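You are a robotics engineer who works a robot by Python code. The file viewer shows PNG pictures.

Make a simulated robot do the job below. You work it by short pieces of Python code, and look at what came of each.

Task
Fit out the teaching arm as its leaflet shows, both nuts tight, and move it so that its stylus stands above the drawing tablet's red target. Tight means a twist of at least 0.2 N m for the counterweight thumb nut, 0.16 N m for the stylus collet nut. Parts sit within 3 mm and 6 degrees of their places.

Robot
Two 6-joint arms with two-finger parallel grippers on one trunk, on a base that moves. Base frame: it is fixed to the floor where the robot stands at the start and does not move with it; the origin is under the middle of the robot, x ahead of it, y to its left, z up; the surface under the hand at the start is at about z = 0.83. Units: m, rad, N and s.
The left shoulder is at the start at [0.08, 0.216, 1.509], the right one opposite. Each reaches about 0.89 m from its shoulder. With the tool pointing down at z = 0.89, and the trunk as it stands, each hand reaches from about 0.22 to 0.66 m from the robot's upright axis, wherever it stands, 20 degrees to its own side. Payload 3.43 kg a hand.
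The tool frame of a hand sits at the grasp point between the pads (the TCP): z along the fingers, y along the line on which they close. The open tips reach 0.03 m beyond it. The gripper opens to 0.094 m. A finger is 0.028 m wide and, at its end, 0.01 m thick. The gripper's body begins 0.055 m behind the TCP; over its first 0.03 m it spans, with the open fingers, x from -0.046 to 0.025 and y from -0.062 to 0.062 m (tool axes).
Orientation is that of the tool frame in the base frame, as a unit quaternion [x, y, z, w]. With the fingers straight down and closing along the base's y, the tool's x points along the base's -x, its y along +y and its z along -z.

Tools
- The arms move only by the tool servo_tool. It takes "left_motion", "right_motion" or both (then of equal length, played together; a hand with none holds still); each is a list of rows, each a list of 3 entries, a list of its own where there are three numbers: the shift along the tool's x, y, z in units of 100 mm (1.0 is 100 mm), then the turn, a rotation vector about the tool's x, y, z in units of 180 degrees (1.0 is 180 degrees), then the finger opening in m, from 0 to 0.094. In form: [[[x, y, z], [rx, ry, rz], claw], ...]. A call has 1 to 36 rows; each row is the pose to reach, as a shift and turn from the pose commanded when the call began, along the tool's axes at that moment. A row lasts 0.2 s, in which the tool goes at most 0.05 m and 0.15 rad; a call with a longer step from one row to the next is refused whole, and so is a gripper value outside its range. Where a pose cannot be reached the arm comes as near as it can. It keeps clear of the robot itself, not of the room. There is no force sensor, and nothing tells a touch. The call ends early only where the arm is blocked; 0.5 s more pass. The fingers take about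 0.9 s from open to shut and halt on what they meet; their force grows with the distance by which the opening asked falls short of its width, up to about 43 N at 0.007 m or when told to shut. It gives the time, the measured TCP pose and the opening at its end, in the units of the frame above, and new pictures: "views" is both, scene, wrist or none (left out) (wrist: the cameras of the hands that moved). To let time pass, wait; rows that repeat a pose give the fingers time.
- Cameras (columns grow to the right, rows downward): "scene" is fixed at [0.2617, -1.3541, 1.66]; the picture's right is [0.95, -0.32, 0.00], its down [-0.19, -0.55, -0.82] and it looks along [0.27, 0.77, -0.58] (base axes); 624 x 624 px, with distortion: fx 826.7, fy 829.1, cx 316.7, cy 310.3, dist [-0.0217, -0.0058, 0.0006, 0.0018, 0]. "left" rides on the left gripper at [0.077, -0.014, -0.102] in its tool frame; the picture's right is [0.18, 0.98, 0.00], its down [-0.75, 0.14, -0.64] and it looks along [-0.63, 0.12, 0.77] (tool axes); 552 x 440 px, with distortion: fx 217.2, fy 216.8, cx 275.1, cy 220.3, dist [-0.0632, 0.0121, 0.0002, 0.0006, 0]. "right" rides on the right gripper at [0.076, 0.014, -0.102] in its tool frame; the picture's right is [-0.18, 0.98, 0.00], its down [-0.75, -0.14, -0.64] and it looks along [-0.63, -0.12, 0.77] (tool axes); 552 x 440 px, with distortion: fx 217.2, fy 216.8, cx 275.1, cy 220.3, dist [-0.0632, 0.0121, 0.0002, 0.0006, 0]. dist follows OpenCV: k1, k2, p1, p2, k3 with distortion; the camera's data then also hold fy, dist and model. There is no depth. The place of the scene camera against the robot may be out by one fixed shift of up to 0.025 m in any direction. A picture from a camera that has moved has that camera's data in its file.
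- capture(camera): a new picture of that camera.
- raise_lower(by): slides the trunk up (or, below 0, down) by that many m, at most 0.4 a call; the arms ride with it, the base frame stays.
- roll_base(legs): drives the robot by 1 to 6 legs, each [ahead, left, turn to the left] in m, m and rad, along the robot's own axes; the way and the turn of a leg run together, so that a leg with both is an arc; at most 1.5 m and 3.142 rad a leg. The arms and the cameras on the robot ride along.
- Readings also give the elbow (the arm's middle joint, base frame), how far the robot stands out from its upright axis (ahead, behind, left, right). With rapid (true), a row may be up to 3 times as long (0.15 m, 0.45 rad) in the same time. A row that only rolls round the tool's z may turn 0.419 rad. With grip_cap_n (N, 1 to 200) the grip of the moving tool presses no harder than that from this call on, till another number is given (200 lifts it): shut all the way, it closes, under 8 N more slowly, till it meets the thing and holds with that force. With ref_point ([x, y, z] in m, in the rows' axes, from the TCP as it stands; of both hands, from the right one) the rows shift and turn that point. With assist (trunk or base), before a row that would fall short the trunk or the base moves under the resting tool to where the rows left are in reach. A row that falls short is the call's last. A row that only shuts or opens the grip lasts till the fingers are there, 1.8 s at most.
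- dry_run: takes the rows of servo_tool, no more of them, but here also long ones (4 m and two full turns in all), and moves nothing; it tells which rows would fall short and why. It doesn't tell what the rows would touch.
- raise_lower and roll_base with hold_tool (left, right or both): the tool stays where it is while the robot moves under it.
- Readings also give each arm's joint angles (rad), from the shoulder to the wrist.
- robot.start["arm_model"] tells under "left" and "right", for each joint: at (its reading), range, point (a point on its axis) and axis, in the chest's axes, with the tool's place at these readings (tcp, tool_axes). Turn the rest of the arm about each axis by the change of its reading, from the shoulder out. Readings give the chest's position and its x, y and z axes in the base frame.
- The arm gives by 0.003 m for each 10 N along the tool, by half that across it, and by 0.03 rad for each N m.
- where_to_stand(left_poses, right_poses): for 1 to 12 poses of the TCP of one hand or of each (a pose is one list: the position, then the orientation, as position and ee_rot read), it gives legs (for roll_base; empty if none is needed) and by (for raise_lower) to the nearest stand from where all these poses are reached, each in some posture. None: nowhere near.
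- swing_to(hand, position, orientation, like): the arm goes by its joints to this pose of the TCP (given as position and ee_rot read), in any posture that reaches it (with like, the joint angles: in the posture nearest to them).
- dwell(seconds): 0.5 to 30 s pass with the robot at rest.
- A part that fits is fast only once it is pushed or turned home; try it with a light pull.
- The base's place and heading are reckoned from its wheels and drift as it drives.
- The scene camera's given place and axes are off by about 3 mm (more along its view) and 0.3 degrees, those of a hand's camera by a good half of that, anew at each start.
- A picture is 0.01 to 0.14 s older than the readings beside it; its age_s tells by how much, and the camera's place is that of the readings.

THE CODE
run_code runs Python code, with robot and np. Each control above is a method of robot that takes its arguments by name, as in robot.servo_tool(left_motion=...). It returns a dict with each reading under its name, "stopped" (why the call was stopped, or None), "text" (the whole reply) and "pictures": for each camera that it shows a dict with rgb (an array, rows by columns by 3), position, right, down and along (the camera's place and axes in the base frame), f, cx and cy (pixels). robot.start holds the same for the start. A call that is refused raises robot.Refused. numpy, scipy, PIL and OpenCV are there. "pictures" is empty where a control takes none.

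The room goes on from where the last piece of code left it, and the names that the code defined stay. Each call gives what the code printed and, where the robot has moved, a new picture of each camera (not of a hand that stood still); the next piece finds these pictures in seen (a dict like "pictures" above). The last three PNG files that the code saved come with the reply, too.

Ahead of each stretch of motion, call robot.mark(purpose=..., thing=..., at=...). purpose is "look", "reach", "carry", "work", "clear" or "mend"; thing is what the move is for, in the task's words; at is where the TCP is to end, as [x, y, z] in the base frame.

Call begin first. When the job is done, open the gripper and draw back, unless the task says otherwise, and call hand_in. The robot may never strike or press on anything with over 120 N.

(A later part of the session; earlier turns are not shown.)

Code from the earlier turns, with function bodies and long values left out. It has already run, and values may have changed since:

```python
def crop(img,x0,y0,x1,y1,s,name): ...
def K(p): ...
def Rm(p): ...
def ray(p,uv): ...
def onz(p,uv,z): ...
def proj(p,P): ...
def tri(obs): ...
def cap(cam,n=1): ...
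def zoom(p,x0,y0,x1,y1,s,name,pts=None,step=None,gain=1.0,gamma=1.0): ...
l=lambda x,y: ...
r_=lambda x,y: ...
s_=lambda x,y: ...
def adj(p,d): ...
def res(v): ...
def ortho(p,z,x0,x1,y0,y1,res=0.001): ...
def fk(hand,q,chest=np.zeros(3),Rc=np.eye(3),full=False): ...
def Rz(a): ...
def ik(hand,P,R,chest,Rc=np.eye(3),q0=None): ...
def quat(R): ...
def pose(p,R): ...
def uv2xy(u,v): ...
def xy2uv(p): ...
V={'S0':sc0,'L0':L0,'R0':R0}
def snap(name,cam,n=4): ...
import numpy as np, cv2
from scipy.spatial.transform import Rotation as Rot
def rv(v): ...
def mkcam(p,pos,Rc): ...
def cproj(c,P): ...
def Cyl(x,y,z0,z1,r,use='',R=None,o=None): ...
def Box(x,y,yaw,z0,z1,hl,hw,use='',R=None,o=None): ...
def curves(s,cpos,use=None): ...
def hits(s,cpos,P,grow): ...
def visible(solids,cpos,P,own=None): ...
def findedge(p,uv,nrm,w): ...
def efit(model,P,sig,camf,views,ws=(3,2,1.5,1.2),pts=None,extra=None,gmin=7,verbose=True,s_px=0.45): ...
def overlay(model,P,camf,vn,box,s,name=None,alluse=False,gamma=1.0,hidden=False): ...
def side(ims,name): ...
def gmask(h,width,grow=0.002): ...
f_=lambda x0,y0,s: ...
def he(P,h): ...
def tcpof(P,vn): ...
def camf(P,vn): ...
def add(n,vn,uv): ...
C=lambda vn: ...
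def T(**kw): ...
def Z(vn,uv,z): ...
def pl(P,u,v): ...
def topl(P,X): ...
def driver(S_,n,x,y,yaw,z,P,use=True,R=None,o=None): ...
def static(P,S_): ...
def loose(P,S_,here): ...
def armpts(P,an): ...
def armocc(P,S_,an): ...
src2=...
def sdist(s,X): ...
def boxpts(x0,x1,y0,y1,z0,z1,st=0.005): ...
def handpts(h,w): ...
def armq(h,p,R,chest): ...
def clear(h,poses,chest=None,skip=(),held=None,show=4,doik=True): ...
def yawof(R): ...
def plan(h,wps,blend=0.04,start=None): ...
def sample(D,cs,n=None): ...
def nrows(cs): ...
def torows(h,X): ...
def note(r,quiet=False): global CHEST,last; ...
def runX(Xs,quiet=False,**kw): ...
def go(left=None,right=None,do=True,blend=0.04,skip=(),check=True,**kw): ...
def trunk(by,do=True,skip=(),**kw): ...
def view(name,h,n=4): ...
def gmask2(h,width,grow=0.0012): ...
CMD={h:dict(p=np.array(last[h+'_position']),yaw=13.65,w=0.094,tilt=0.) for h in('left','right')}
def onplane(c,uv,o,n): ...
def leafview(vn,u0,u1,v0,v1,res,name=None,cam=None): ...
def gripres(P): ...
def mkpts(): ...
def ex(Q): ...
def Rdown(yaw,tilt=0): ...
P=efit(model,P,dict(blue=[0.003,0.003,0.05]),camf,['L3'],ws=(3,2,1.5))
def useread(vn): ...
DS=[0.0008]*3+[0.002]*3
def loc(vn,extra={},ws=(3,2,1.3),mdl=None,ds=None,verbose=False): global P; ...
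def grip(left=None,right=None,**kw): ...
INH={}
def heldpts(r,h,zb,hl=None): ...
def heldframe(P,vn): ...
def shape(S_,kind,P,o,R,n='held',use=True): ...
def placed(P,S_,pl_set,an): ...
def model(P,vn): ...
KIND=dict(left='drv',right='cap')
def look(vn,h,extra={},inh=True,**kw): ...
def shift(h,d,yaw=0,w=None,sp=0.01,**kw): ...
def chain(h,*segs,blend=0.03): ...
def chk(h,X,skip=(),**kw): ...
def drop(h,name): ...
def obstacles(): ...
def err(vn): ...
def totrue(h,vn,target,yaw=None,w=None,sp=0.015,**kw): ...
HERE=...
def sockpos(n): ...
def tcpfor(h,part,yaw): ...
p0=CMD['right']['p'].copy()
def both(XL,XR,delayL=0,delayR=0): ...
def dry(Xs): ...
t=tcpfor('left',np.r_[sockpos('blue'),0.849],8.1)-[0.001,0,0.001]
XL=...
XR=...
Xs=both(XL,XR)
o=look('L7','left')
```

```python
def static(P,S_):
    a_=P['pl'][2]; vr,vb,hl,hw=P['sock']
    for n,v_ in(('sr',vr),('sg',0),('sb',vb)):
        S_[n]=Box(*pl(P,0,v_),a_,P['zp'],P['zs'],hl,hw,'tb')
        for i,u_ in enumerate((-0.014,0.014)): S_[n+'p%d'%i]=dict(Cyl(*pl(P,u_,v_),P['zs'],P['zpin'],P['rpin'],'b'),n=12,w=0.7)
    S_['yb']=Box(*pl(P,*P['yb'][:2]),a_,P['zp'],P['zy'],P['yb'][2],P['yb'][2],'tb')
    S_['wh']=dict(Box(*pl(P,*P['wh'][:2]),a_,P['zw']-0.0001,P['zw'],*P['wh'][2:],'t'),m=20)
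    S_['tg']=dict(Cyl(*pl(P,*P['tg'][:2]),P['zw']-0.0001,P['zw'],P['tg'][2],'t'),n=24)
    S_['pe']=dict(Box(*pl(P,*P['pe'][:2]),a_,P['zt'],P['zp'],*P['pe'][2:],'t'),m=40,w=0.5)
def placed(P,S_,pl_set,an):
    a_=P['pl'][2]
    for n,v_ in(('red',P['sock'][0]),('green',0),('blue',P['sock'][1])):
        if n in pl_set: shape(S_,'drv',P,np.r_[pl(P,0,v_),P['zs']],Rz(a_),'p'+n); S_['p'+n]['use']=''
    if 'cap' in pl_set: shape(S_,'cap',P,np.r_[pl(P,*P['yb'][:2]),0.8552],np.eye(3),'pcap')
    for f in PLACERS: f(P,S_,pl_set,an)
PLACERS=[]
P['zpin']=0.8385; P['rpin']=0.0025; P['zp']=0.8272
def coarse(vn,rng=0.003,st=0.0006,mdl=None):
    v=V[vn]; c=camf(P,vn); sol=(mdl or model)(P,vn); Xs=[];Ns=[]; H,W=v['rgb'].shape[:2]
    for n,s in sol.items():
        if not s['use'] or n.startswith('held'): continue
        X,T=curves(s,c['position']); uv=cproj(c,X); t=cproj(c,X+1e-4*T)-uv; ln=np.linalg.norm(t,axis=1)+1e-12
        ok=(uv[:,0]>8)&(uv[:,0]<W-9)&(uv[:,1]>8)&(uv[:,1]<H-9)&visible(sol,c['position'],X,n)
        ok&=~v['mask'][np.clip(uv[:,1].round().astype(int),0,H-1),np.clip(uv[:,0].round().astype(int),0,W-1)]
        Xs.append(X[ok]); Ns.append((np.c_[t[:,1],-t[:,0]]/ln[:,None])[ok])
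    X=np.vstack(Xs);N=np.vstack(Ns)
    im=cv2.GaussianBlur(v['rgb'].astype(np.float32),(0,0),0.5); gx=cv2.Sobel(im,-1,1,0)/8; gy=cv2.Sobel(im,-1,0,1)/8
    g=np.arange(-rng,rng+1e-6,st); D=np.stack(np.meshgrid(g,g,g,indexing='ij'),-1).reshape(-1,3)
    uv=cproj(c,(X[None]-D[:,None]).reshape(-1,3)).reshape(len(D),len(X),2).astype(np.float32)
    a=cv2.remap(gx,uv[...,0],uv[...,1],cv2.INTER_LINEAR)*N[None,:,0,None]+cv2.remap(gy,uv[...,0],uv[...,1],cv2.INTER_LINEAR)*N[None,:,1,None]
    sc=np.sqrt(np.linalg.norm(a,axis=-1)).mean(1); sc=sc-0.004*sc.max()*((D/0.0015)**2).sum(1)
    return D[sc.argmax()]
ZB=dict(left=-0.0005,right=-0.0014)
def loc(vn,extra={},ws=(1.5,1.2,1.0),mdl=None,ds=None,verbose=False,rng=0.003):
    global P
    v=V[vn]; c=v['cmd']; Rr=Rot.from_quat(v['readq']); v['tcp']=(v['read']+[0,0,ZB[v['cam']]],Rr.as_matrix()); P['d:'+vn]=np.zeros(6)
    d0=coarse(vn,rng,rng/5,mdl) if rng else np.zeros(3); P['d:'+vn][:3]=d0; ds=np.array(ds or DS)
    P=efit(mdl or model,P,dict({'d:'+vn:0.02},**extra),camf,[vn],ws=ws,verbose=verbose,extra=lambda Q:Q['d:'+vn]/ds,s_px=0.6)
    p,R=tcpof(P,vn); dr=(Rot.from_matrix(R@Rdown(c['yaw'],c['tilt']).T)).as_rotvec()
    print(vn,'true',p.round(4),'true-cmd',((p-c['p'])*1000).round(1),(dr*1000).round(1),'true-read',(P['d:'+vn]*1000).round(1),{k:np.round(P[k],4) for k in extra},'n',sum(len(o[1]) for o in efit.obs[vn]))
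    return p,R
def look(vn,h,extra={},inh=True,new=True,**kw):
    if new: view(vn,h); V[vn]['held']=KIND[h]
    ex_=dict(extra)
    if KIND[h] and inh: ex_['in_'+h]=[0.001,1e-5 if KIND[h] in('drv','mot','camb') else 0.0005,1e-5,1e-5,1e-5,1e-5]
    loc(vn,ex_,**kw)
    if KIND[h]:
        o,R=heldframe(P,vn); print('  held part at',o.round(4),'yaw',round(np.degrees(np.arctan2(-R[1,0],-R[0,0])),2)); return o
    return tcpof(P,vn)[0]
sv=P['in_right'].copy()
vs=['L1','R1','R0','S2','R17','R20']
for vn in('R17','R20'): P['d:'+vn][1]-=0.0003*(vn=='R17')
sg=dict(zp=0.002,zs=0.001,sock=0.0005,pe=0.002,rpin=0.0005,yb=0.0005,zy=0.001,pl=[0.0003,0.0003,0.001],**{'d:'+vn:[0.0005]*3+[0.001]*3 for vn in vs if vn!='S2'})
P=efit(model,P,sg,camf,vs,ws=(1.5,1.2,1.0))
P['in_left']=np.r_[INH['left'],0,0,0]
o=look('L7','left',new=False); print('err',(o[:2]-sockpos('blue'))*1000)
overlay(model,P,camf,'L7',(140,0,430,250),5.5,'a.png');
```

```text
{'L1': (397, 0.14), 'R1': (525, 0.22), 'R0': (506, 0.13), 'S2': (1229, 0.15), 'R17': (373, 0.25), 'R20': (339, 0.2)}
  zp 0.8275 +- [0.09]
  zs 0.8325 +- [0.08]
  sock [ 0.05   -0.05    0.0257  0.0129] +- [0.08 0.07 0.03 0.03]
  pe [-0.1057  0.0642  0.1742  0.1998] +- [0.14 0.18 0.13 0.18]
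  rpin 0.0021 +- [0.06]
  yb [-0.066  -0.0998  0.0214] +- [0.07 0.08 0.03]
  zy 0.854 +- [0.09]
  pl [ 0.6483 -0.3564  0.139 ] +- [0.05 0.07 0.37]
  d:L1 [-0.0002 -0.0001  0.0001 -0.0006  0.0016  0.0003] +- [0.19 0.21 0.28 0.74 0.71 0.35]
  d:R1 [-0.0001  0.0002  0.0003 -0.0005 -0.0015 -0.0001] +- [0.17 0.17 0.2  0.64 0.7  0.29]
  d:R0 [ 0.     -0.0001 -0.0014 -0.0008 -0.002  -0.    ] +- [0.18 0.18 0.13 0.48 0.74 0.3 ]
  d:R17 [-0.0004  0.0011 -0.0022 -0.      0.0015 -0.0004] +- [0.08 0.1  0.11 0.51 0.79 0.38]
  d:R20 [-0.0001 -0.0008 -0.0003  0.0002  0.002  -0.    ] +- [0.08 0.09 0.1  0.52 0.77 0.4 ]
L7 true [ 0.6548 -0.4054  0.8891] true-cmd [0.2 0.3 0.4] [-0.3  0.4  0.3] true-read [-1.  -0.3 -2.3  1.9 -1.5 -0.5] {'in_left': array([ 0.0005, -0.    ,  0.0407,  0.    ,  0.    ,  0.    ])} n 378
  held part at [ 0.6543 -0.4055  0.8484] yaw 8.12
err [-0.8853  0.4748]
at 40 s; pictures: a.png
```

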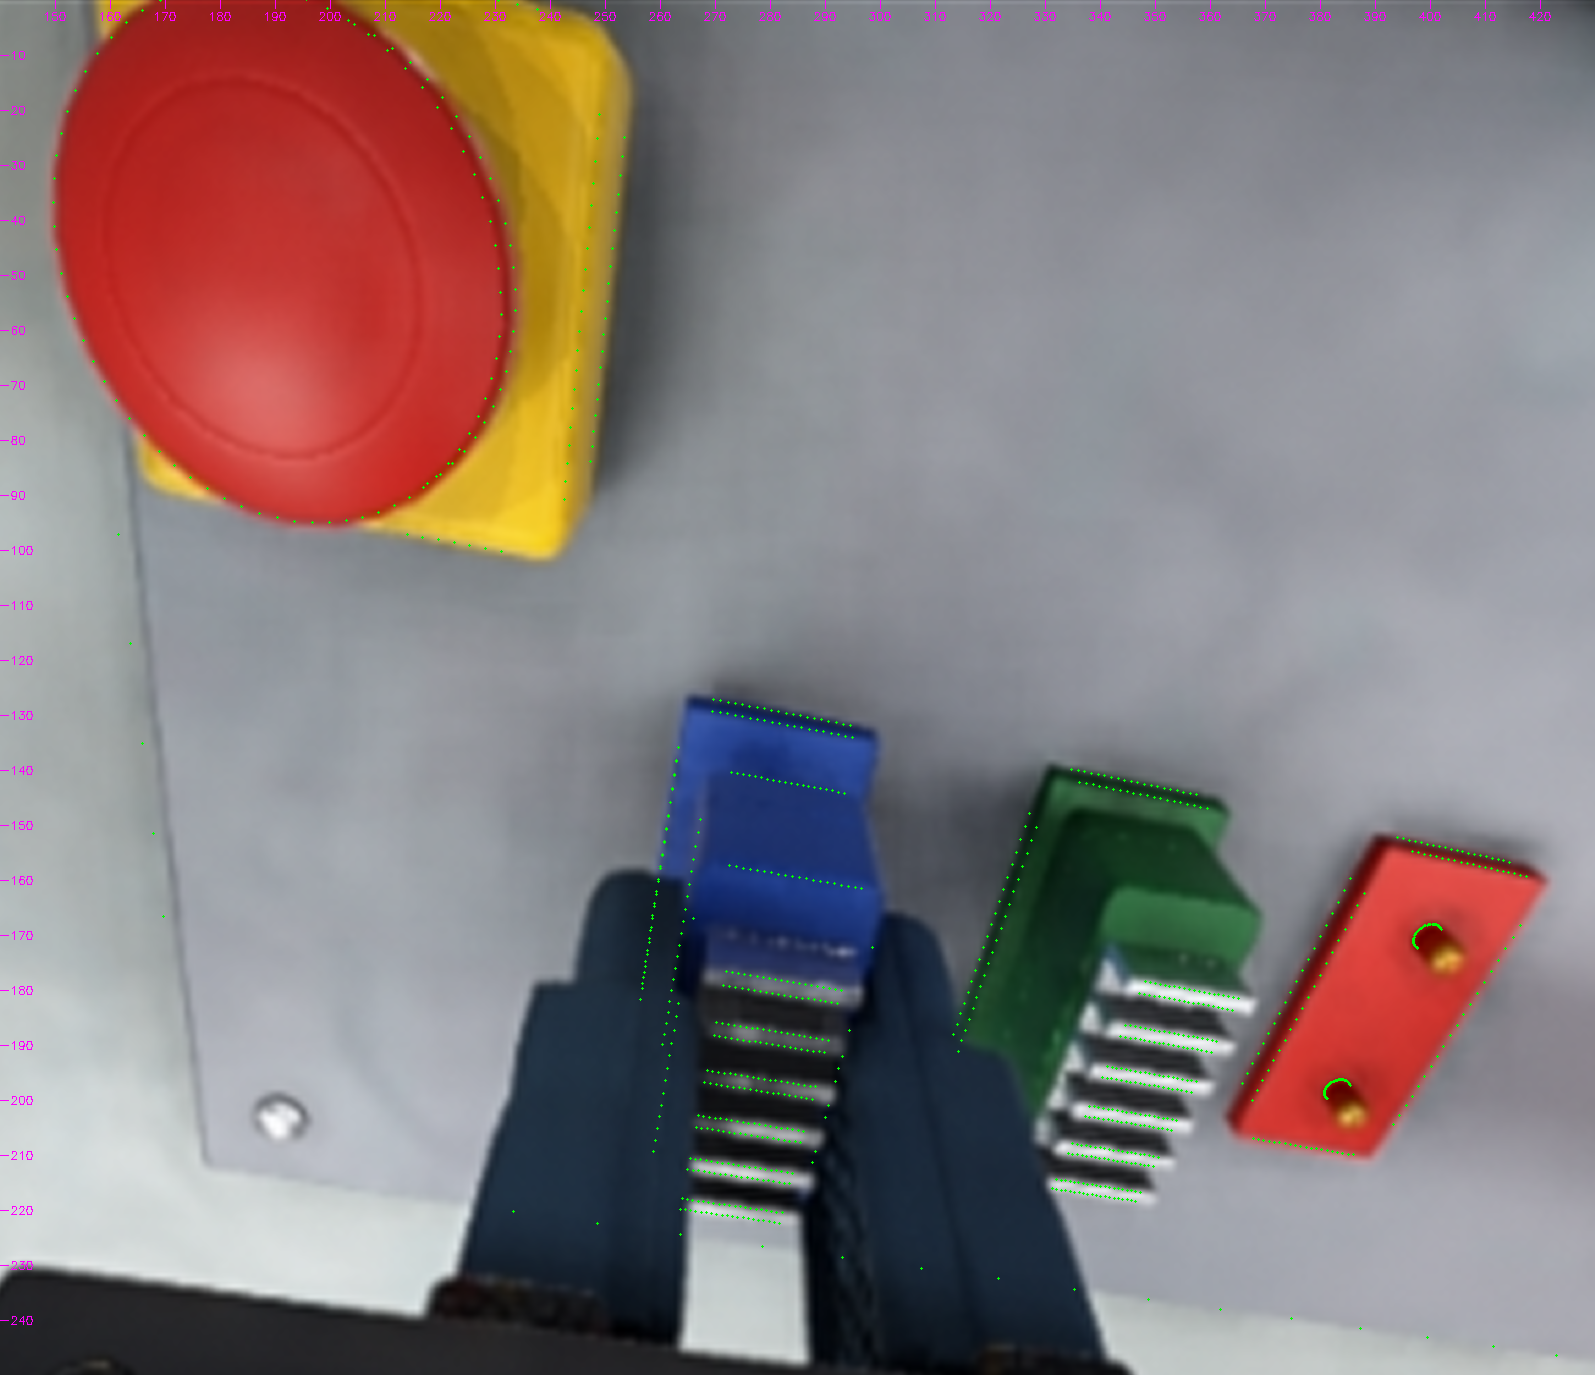

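```python
c1=topl(P,Z('L7',(178,212),P['zp'])); c3=topl(P,Z('L2',(86.5,51),P['zp'])); print(c1,c3,P['pe'])
P['pe']=np.r_[(c1+c3)/2,np.abs(c1-c3)/2]
P=efit(model,P,dict(pe=0.001),camf,['L7','L2','R20','R17','L1','R21'],ws=(1.5,1.0))
tgt=np.r_[sockpos('blue'),0.8408]
shift('left',(tgt-o)*[0.8,0.8,1],yaw=-0.1,sp=0.006)
o=look('L8','left',inh=False); print('err',(o-tgt)*1000)
```

```text
[ 0.0678 -0.1333] [-0.2764  0.2664] [-0.1057  0.0642  0.1742  0.1998]
{'L7': (387, 0.2), 'L2': (446, 0.14), 'R20': (349, 0.2), 'R17': (387, 0.25), 'L1': (397, 0.14), 'R21': (222, 0.29)}
  pe [-0.1046  0.0664  0.1731  0.1994] +- [0.13 0.16 0.13 0.16]
t 41.2 stopped None trunk 0.115
L cmd [ 0.6553 -0.406   0.8811] yaw 8.0 | meas-cmd mm [0.4 0.1 2.2] mrad [-2.1  1.9  2.6] w 0.0196
R cmd [ 0.6759 -0.6013  0.895 ] yaw 8.0 | meas-cmd mm [ 2.2 -2.7 -1.1] mrad [-4.1  1.7  0.4] w 0.0593
L8 true [ 0.655  -0.4056  0.8824] true-cmd [-0.3  0.4  1.3] [-1.1  0.2  1.4] true-read [-0.7  0.3 -0.4  1.  -1.7 -1.1] {} n 385
  held part at [ 0.6546 -0.4057  0.8417] yaw 8.08
err [-0.6421  0.2119  0.8733]
at 41 s; pictures: scene, left
```

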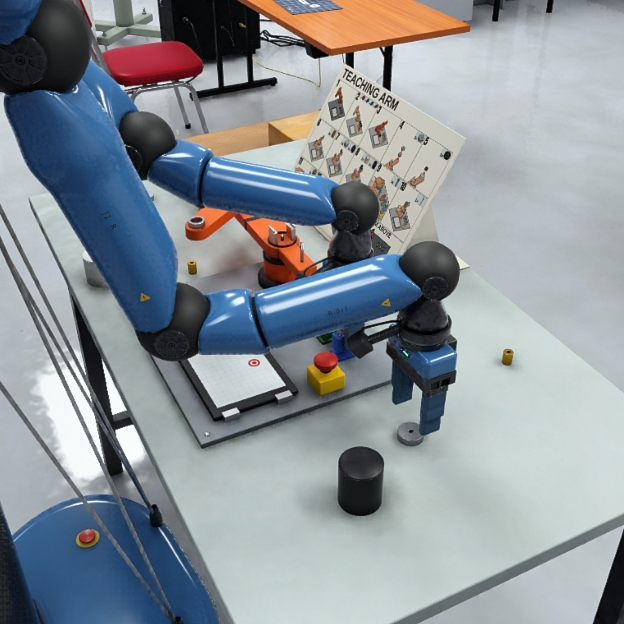

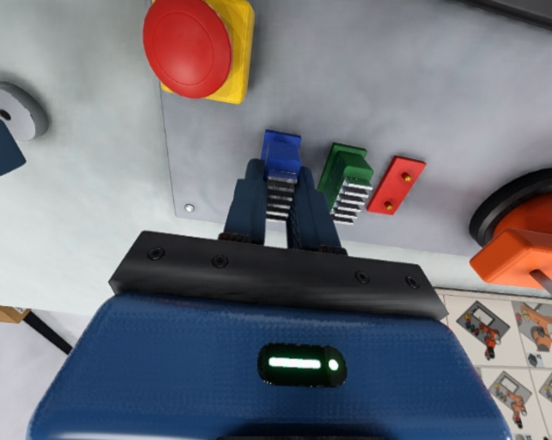

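```python
robot.mark(purpose='work',thing='blue driver',at=[0.656,-0.406,0.873])
c=CMD['left']['p']+[0.0008,-0.0002,0]
go(left=[(c+[0,0,-0.002],7.95,0,0.002),(c+[0,0,-0.0145],7.95,0,0.003)],check=False,blend=0.0005)
o=look('L9','left',inh=False); print('err',(o-np.r_[sockpos('blue'),P['zs']])*1000)
overlay(model,P,camf,'L9',(200,100,440,250),6,'a.png');
```

```text
t 42.8 stopped None trunk 0.115
L cmd [ 0.6561 -0.4062  0.8666] yaw 8.0 | meas-cmd mm [-0.5  0.4  7.2] mrad [1.6 6.1 3.4] w 0.0196
R cmd [ 0.6759 -0.6013  0.895 ] yaw 8.0 | meas-cmd mm [ 1.9 -3.5 -0.4] mrad [-4.  -0.3  0.4] w 0.0593
L9 true [ 0.6565 -0.4061  0.8728] true-cmd [0.3 0.2 6.2] [2.6 2.4 1.5] true-read [ 0.9 -0.3 -0.5  1.1 -3.7 -1.9] {} n 349
  held part at [ 0.6559 -0.406   0.8321] yaw 8.04
err [ 0.7017 -0.0857 -0.4292]
at 43 s; pictures: scene, left, a.png
```

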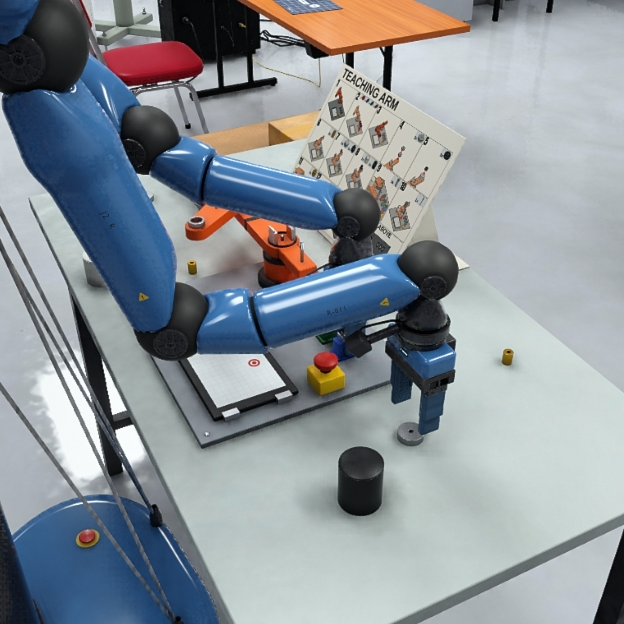

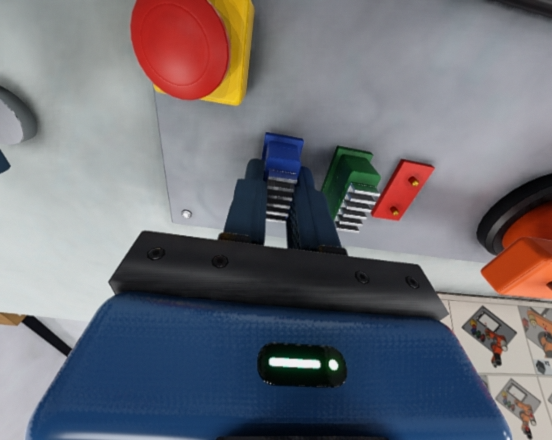

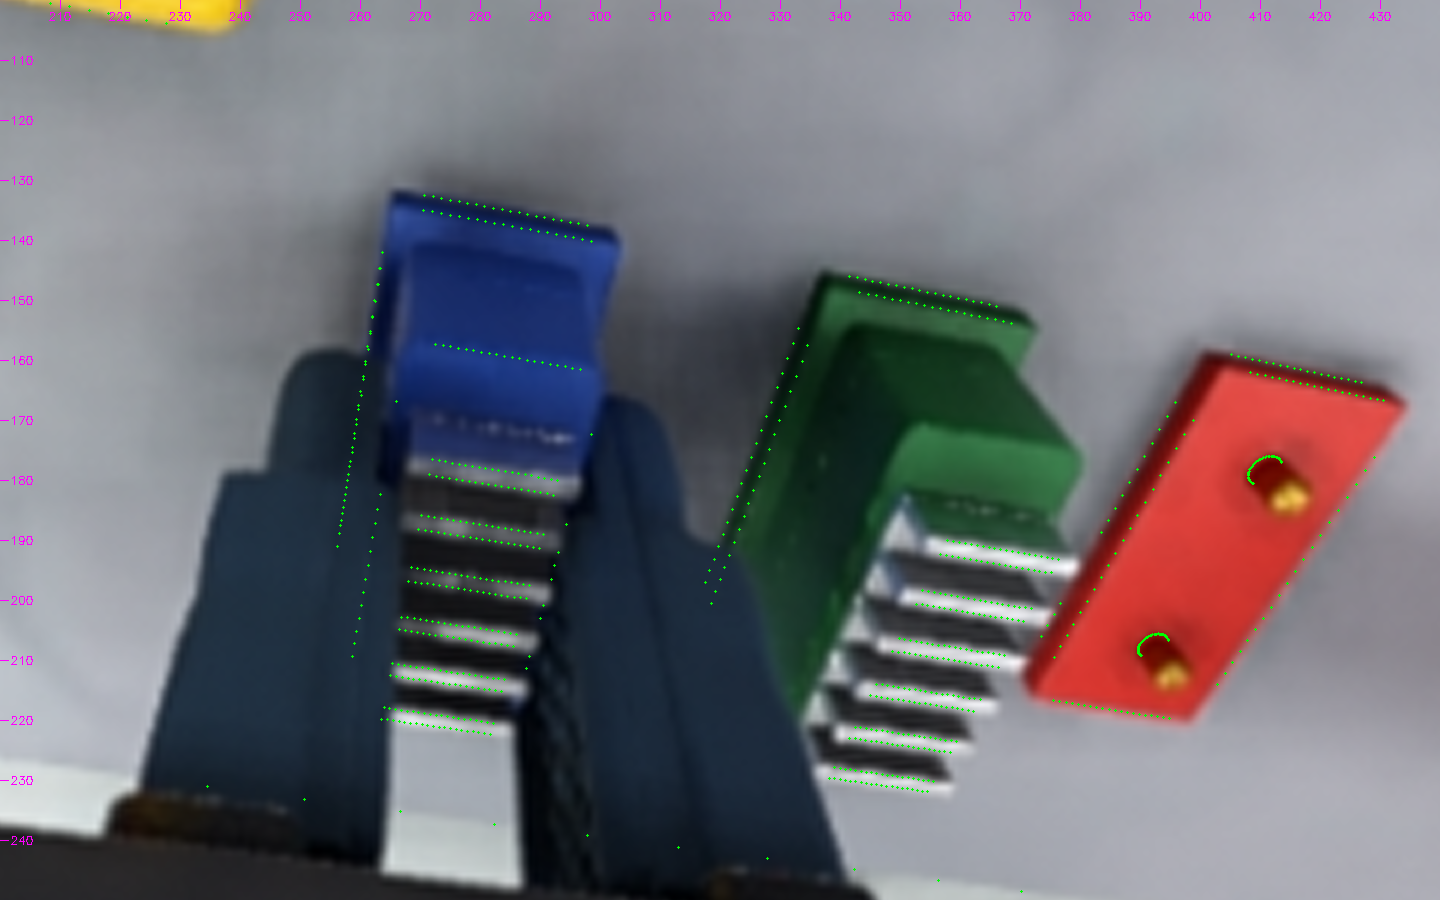

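```python
p0=CMD['left']['p'].copy(); p0[2]=0.872
robot.mark(purpose='clear',thing='blue driver',at=[0.656,-0.406,0.92])
runX({'left':chain('left',[(p0,8,0,0.01)],0.032)},quiet=True); drop('left','blue')
ry=np.degrees(P['red'][2])
XL=chain('left',[([*p0[:2],0.922],8,0.032,0.025),([0.53,-0.365,0.92],25,0.036,0.045),([0.385,-0.20,0.915],60,0.036,0.045),([*P['red'][:2],0.897],ry,0.038,0.03)],blend=[0.012,0.06,0.06])
chk('left',XL,show=8); dry({'left':XL})
robot.mark(purpose='reach',thing='red driver',at=[0.394,-0.068,0.857])
runX({'left':XL})
look('L10','left',dict(red=[0.003,0.003,0.05]))
overlay(model,P,camf,'L10',(130,40,450,250),5,'a.png');
```

```text
left clear(mm): [('finger', 'pblue', np.float64(5.9), 0), ('finger', 'pbluef1', np.float64(7.4), 0), ('finger', 'pbluef3', np.float64(7.4), 0), ('finger', 'pbluef5', np.float64(7.4), 0), ('finger', 'pbluef0', np.float64(7.5), 0), ('finger', 'pbluef2', np.float64(7.5), 0), ('finger', 'pbluef4', np.float64(7.5), 0), ('finger', 'pgreenf4', np.float64(8.9), 0)]
every row is in reach
t 47.5 stopped None trunk 0.115
L cmd [ 0.3943 -0.0684  0.897 ] yaw 81.6 | meas-cmd mm [ 0.2 -0.3  3. ] mrad [-1.5 -1.3  1.3] w 0.0426
R cmd [ 0.6759 -0.6013  0.895 ] yaw 8.0 | meas-cmd mm [ 1.7 -4.  -0.7] mrad [-4.1  1.7  0.4] w 0.0593
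L10 true [ 0.395  -0.0694  0.8992] true-cmd [ 0.7 -1.   2.2] [-1.7 -1.1 -2.7] true-read [ 0.5 -0.7 -0.3 -0.2  0.2 -4. ] {'red': array([ 0.394 , -0.0681,  1.4116])} n 176
at 48 s; pictures: scene, left, a.png
```

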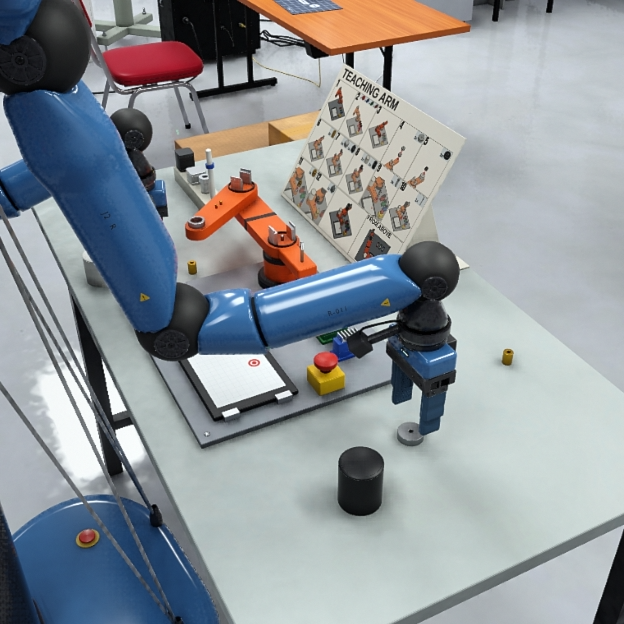

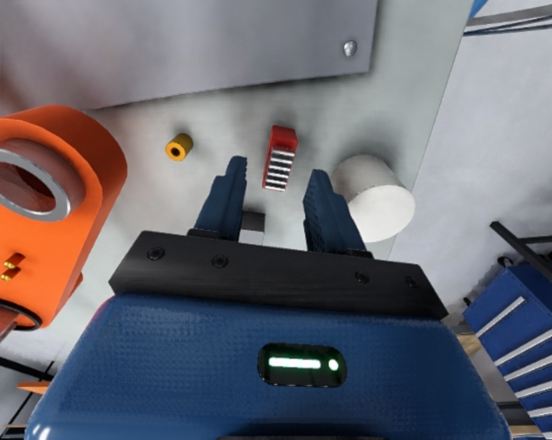

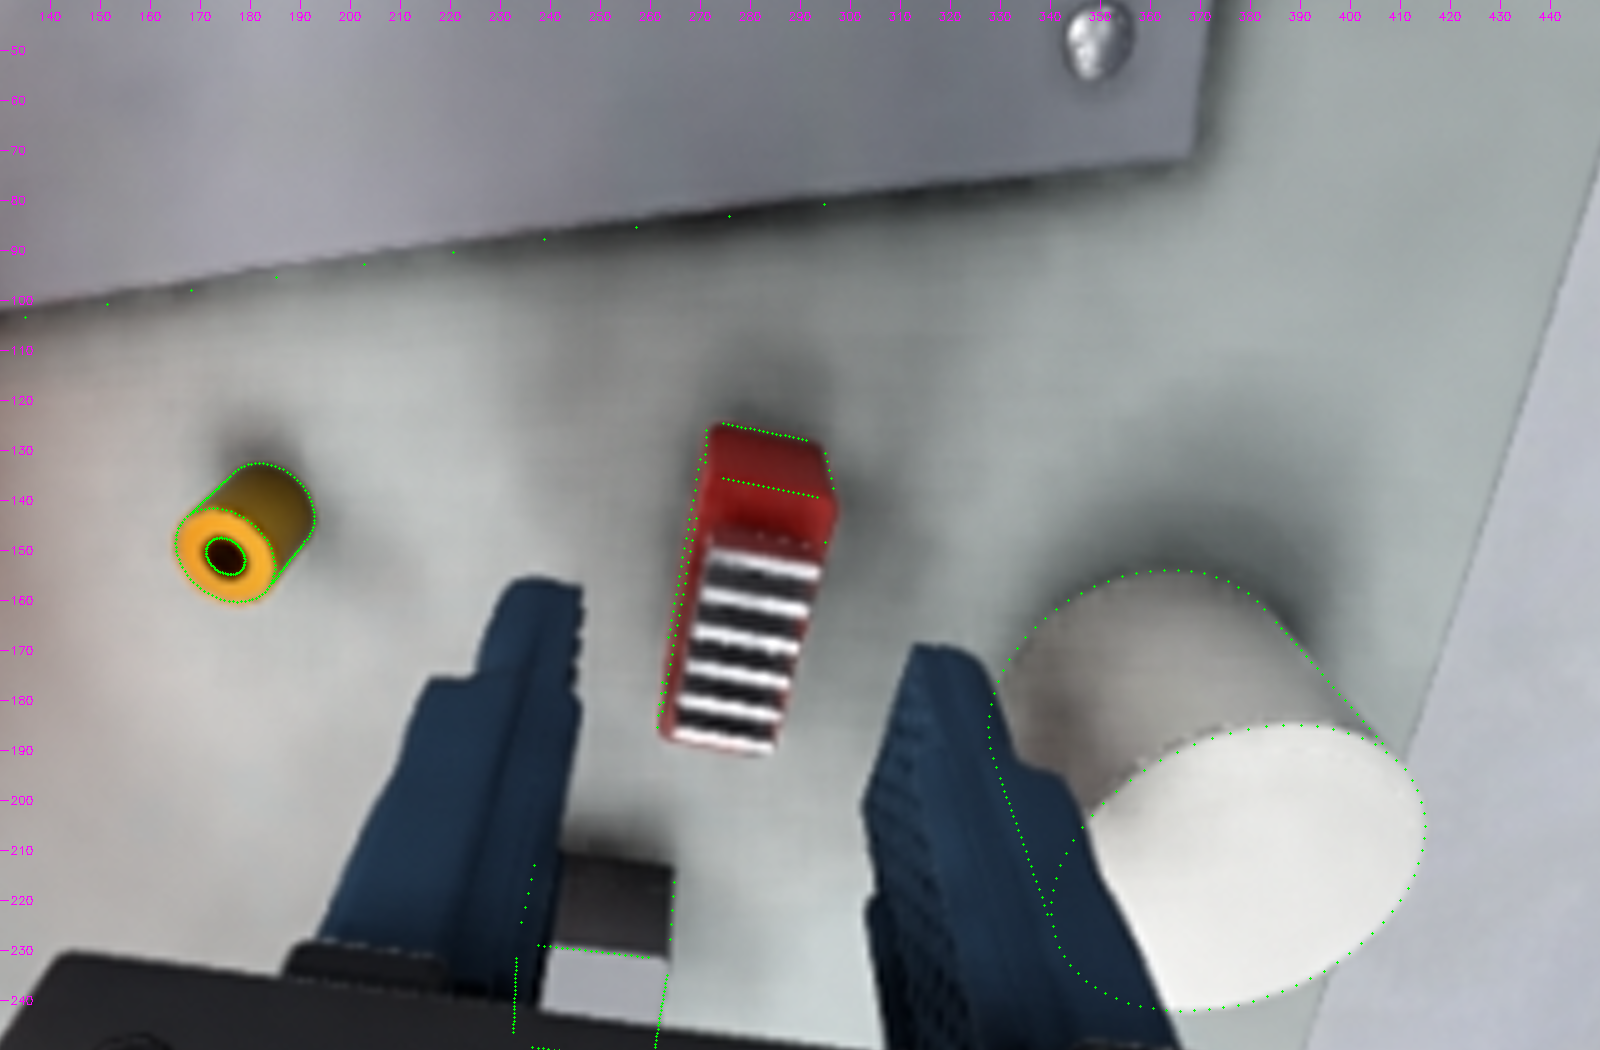

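```python
_static=static
def static(P,S_):
    _static(P,S_); S_['pe']['use']=''
def quant(h,X):
    X=X.copy(); q=CMD[h]['w']; w=X[:,4].copy()
    for i in range(len(X)):
        j=i
        if abs(w[i]-q)>1e-6:
            sg=np.sign(w[i]-q)
            while j+1<len(X) and sg*(w[j+1]-w[j])>1e-7: j+=1
            if abs(w[j]-w[i])<0.0035: q=w[j] if abs(w[j]-q)>=0.0032 and sg*(w[j]-q)>0 else q
            elif abs(w[i]-q)>=0.0035: q=w[i]
            if j>i and q==w[j]: w[i:j+1]=q
        X[i,4]=q
    return X
_runX=runX
def runX(Xs,quiet=False,**kw): return _runX({h:quant(h,X) for h,X in Xs.items()},quiet,**kw)
look('L10','left',dict(red=[0.003,0.003,0.05]),new=False)
CMD['left']['w']=0.0426
totrue('left','L10',np.r_[P['red'][:2],0.857],yaw=np.degrees(P['red'][2])+0.1,w=0.034)
look('L11','left',dict(red=[0.002,0.002,0.03]))
p,R=tcpof(P,'L11'); d=(np.r_[P['red'][:2],P['zt']]-p)@R; print('in tool',d)
if np.abs(d[:2]).max()<0.003:
    grip(left=0); HERE-={'red'}; KIND['left']='drv'; P['in_left']=np.r_[d[0],0,d[2],0,0,0]
    look('L12','left'); overlay(model,P,camf,'L12',(220,120,340,250),8,'a.png')
```

```text
L10 true [ 0.395  -0.0694  0.8992] true-cmd [ 0.7 -1.   2.2] [-1.5 -0.8 -2.7] true-read [ 0.5 -0.7 -0.3  0.   0.5 -4.1] {'red': array([ 0.3941, -0.0682,  1.4113])} n 161
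left clear(mm): [('finger', 'red', np.float64(6.4), 4), ('finger', 'redf', np.float64(7.9), 4), ('finger', 'table', np.float64(8.0), 4), ('finger', 'wcov', np.float64(15.7), 1)]
rows 5 hands apart 0.603
t 48.8 stopped None trunk 0.115
L cmd [ 0.3933 -0.0672  0.8548] yaw 81.0 | meas-cmd mm [-0.1 -1.2  3.8] mrad [0.2 2.8 4.8] w 0.0339
R cmd [ 0.6759 -0.6013  0.895 ] yaw 8.0 | meas-cmd mm [ 1.8 -4.  -0.7] mrad [-4.1  1.7  0.4] w 0.0593
L11 true [ 0.3938 -0.0687  0.8569] true-cmd [ 0.5 -1.6  2.1] [-1.3  4.7  0. ] true-read [ 0.6 -0.3 -1.2 -1.6  1.9 -4.8] {'red': array([ 0.394 , -0.0681,  1.4104])} n 130
in tool [-0.0007 -0.0002  0.0401]
t 49.8 stopped None trunk 0.115
L cmd [ 0.3933 -0.0672  0.8548] yaw 81.0 | meas-cmd mm [ 0.2 -1.2  3.6] mrad [0.2 2.8 4.8] w 0.0196
R cmd [ 0.6759 -0.6013  0.895 ] yaw 8.0 | meas-cmd mm [ 1.8 -4.  -0.7] mrad [-4.1  1.7  0.4] w 0.0593
L12 true [ 0.394  -0.0687  0.8567] true-cmd [ 0.7 -1.5  1.9] [-0.3  4.2  0.2] true-read [ 0.5 -0.3 -1.2 -0.6  1.4 -4.7] {'in_left': array([-0.0007, -0.    ,  0.0401,  0.    ,  0.    ,  0.    ])} n 145
  held part at [ 0.3939 -0.0681  0.8166] yaw 80.97
at 50 s; pictures: scene, left, a.png
```

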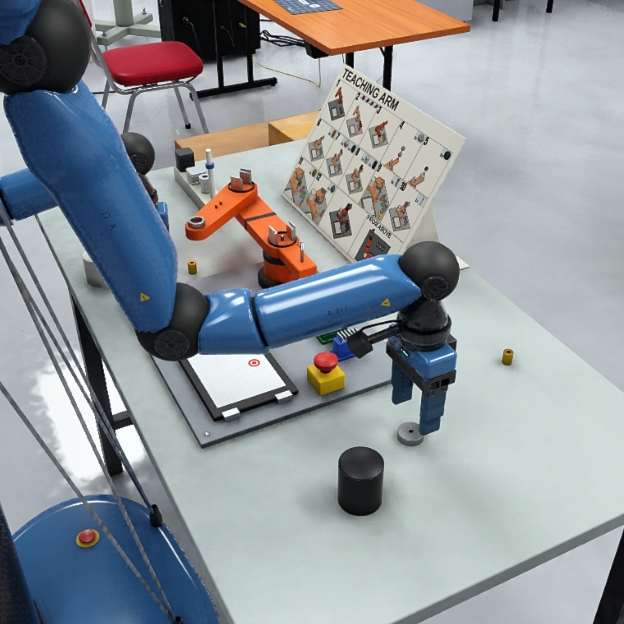

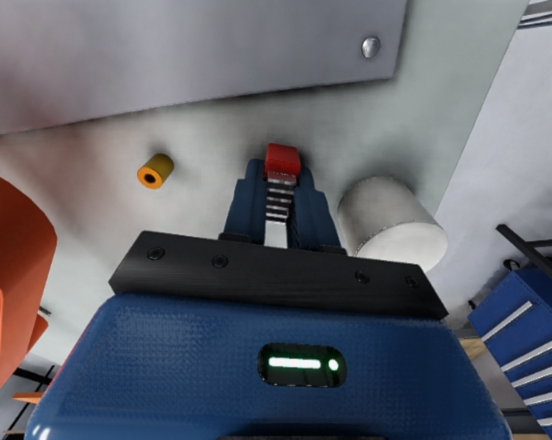

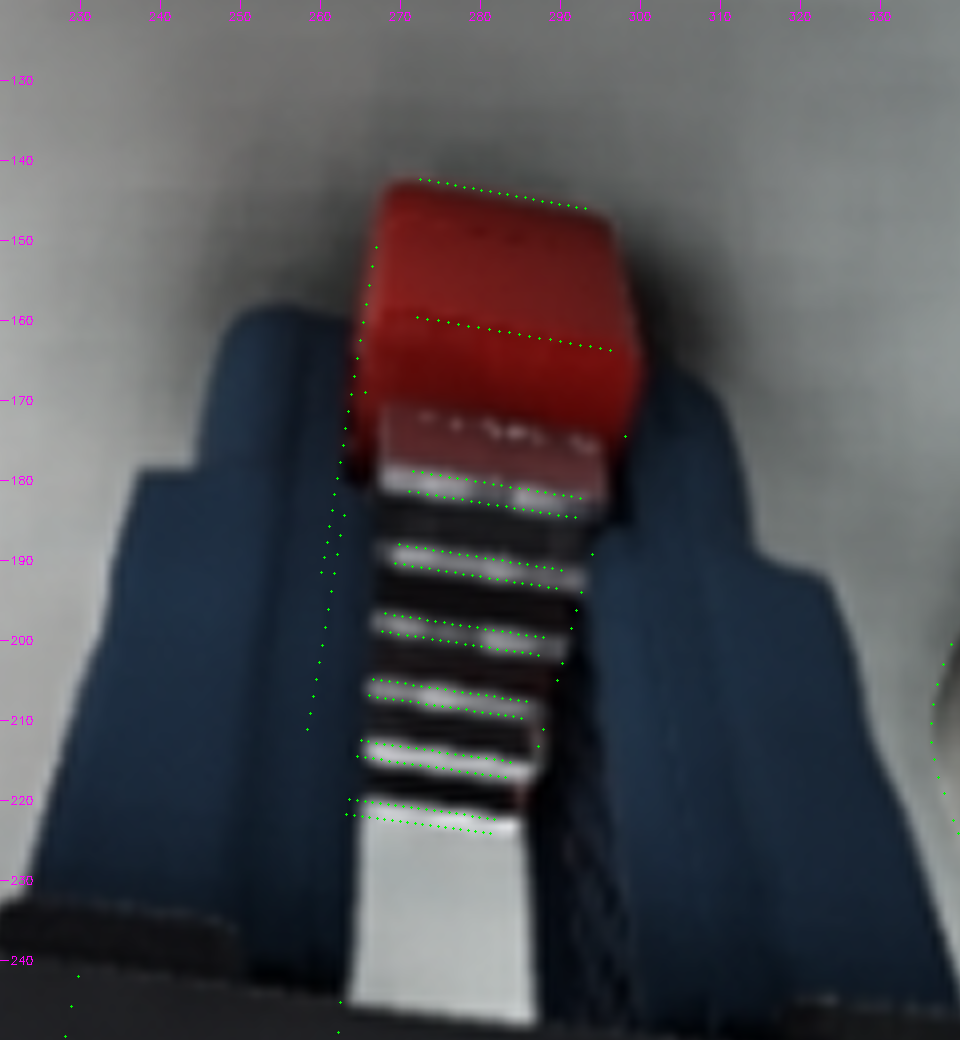

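```python
P['arm']=np.array([0.6221,-0.168,0.1798,0.1603,0.9095,0.9320])
P['an0']=np.array([np.arctan2(0.010+0.168,0.5971-0.6221),np.arctan2(-0.1051-0.010,0.4855-0.5971)])
P['ad']=np.array([0.028,0.022,0.022,0.102,0.0781,0.022,0.018])  # half widths upper, fore, tail; tail end; stud radius from the shoulder; thickness upper, tail
P['rg']=np.array([0.0245,0.0225,0.016,0.0105,0.9402])  # black ring out, in; holder ring out, in, top
P['stz']=np.array([0.9465,0.0025]); P['cpin']=np.array([0.0770,0.0931,0.002]); P['shf']=np.array([0.0085,0.0022])
P['clip']=np.array([0.0175,0.010,0.030,0.001]); P['clipa']=np.array([0.,np.pi/2])
def armang(P,an): return P[an] if isinstance(an,str) else an
def armocc(P,S_,an):
    an=armang(P,an); s,e,t,d1,d2=armpts(P,an); z1,z2=P['arm'][4:6]; l1,l2=P['arm'][2:4]; w1,w2,w3,te,rs,h1,h3=P['ad']; ro,ri,ho,hi,hz=P['rg']
    A=dict(a1=dict(Box(*(s+e)/2,an[0],z1-h1,z1,l1/2,w1,'t'),sides=(0,2),m=14,w=0.5),a2=dict(Box(*(e+t)/2,an[1],z1,z2,l2/2,w2,'t'),sides=(0,2),m=14,w=0.5),
      a3=dict(Box(*(s-(te+0.025)/2*d1),an[0],z1-h3,z1,(te-0.025)/2,w3,'t'),sides=(0,1,2),w=0.5),a4=Cyl(*s,P['zp'],z1,0.033),a5=Cyl(*s,P['zp'],P['zp']+0.012,0.043),a6=Cyl(*e,z1-h1,z2,0.028),a7=Cyl(*t,z1,z2,w2),
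      ring=Cyl(*t,z2,hz,ho,'t'),ringi=Cyl(*t,hz-1e-4,hz,hi,'t'),stud=dict(Cyl(*(s-rs*d1),z1,P['stz'][0],P['stz'][1],'tbs'),n=10,m=10,w=0.7))
    for n,c,z,a_ in(('S',s,z1,an[0]+P['clipa'][0]),('E',e,z2,an[1]+P['clipa'][1])):
        A['bo'+n]=Cyl(*c,z+0.0009,z+0.001,ro,'t'); A['bi'+n]=Cyl(*c,z+0.0009,z+0.001,ri,'t')
        A['shaft'+n]=dict(Cyl(*c,z,z+P['shf'][0],P['shf'][1],'t'),n=10,w=0.7)
        for sg in(-1,1): A['clip'+n+str(sg)]=dict(Box(*(c+sg*P['clip'][0]*np.array([-np.sin(a_),np.cos(a_)])),a_,z,z+P['clip'][2],P['clip'][1],0.002),halo=0.002)
    for i in(0,1): A['cpin%d'%i]=dict(Cyl(*(e+P['cpin'][i]*d2),z2,z2+0.006,P['cpin'][2],'b'),n=12,w=0.7)
    for k in('a1','a2','a3','a4','a5','a6','a7'): A[k]['halo']=0.002
    S_.update(A)
for vn in V: V[vn]['arm']='an0'
ARM='an0'
src2b=src2[src2.index('def obstacles():'):src2.index('def armq')].replace("s,e,t,d1,d2=armpts(P,ARM); z1,z2=P['arm'][4:6]","placed(P,S_,PLACED,ARM)")
src2b=src2b[:src2b.index("    S_['stud']")]+src2b[src2b.index("    S_['table']"):]
exec(src2b)
exec(src2[src2.index('def view('):src2.index('def gmask2')].replace("tuple(ARM)","ARM"))
ims=[overlay(model,P,camf,'L1',(170,40,470,200),5,'a.png'),overlay(model,P,camf,'L0',(30,30,290,220),6,'b.png'),overlay(model,P,camf,'S2',(175,155,325,300),9,'c.png')]
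```

```text
at 50 s; pictures: a.png, b.png, c.png
```

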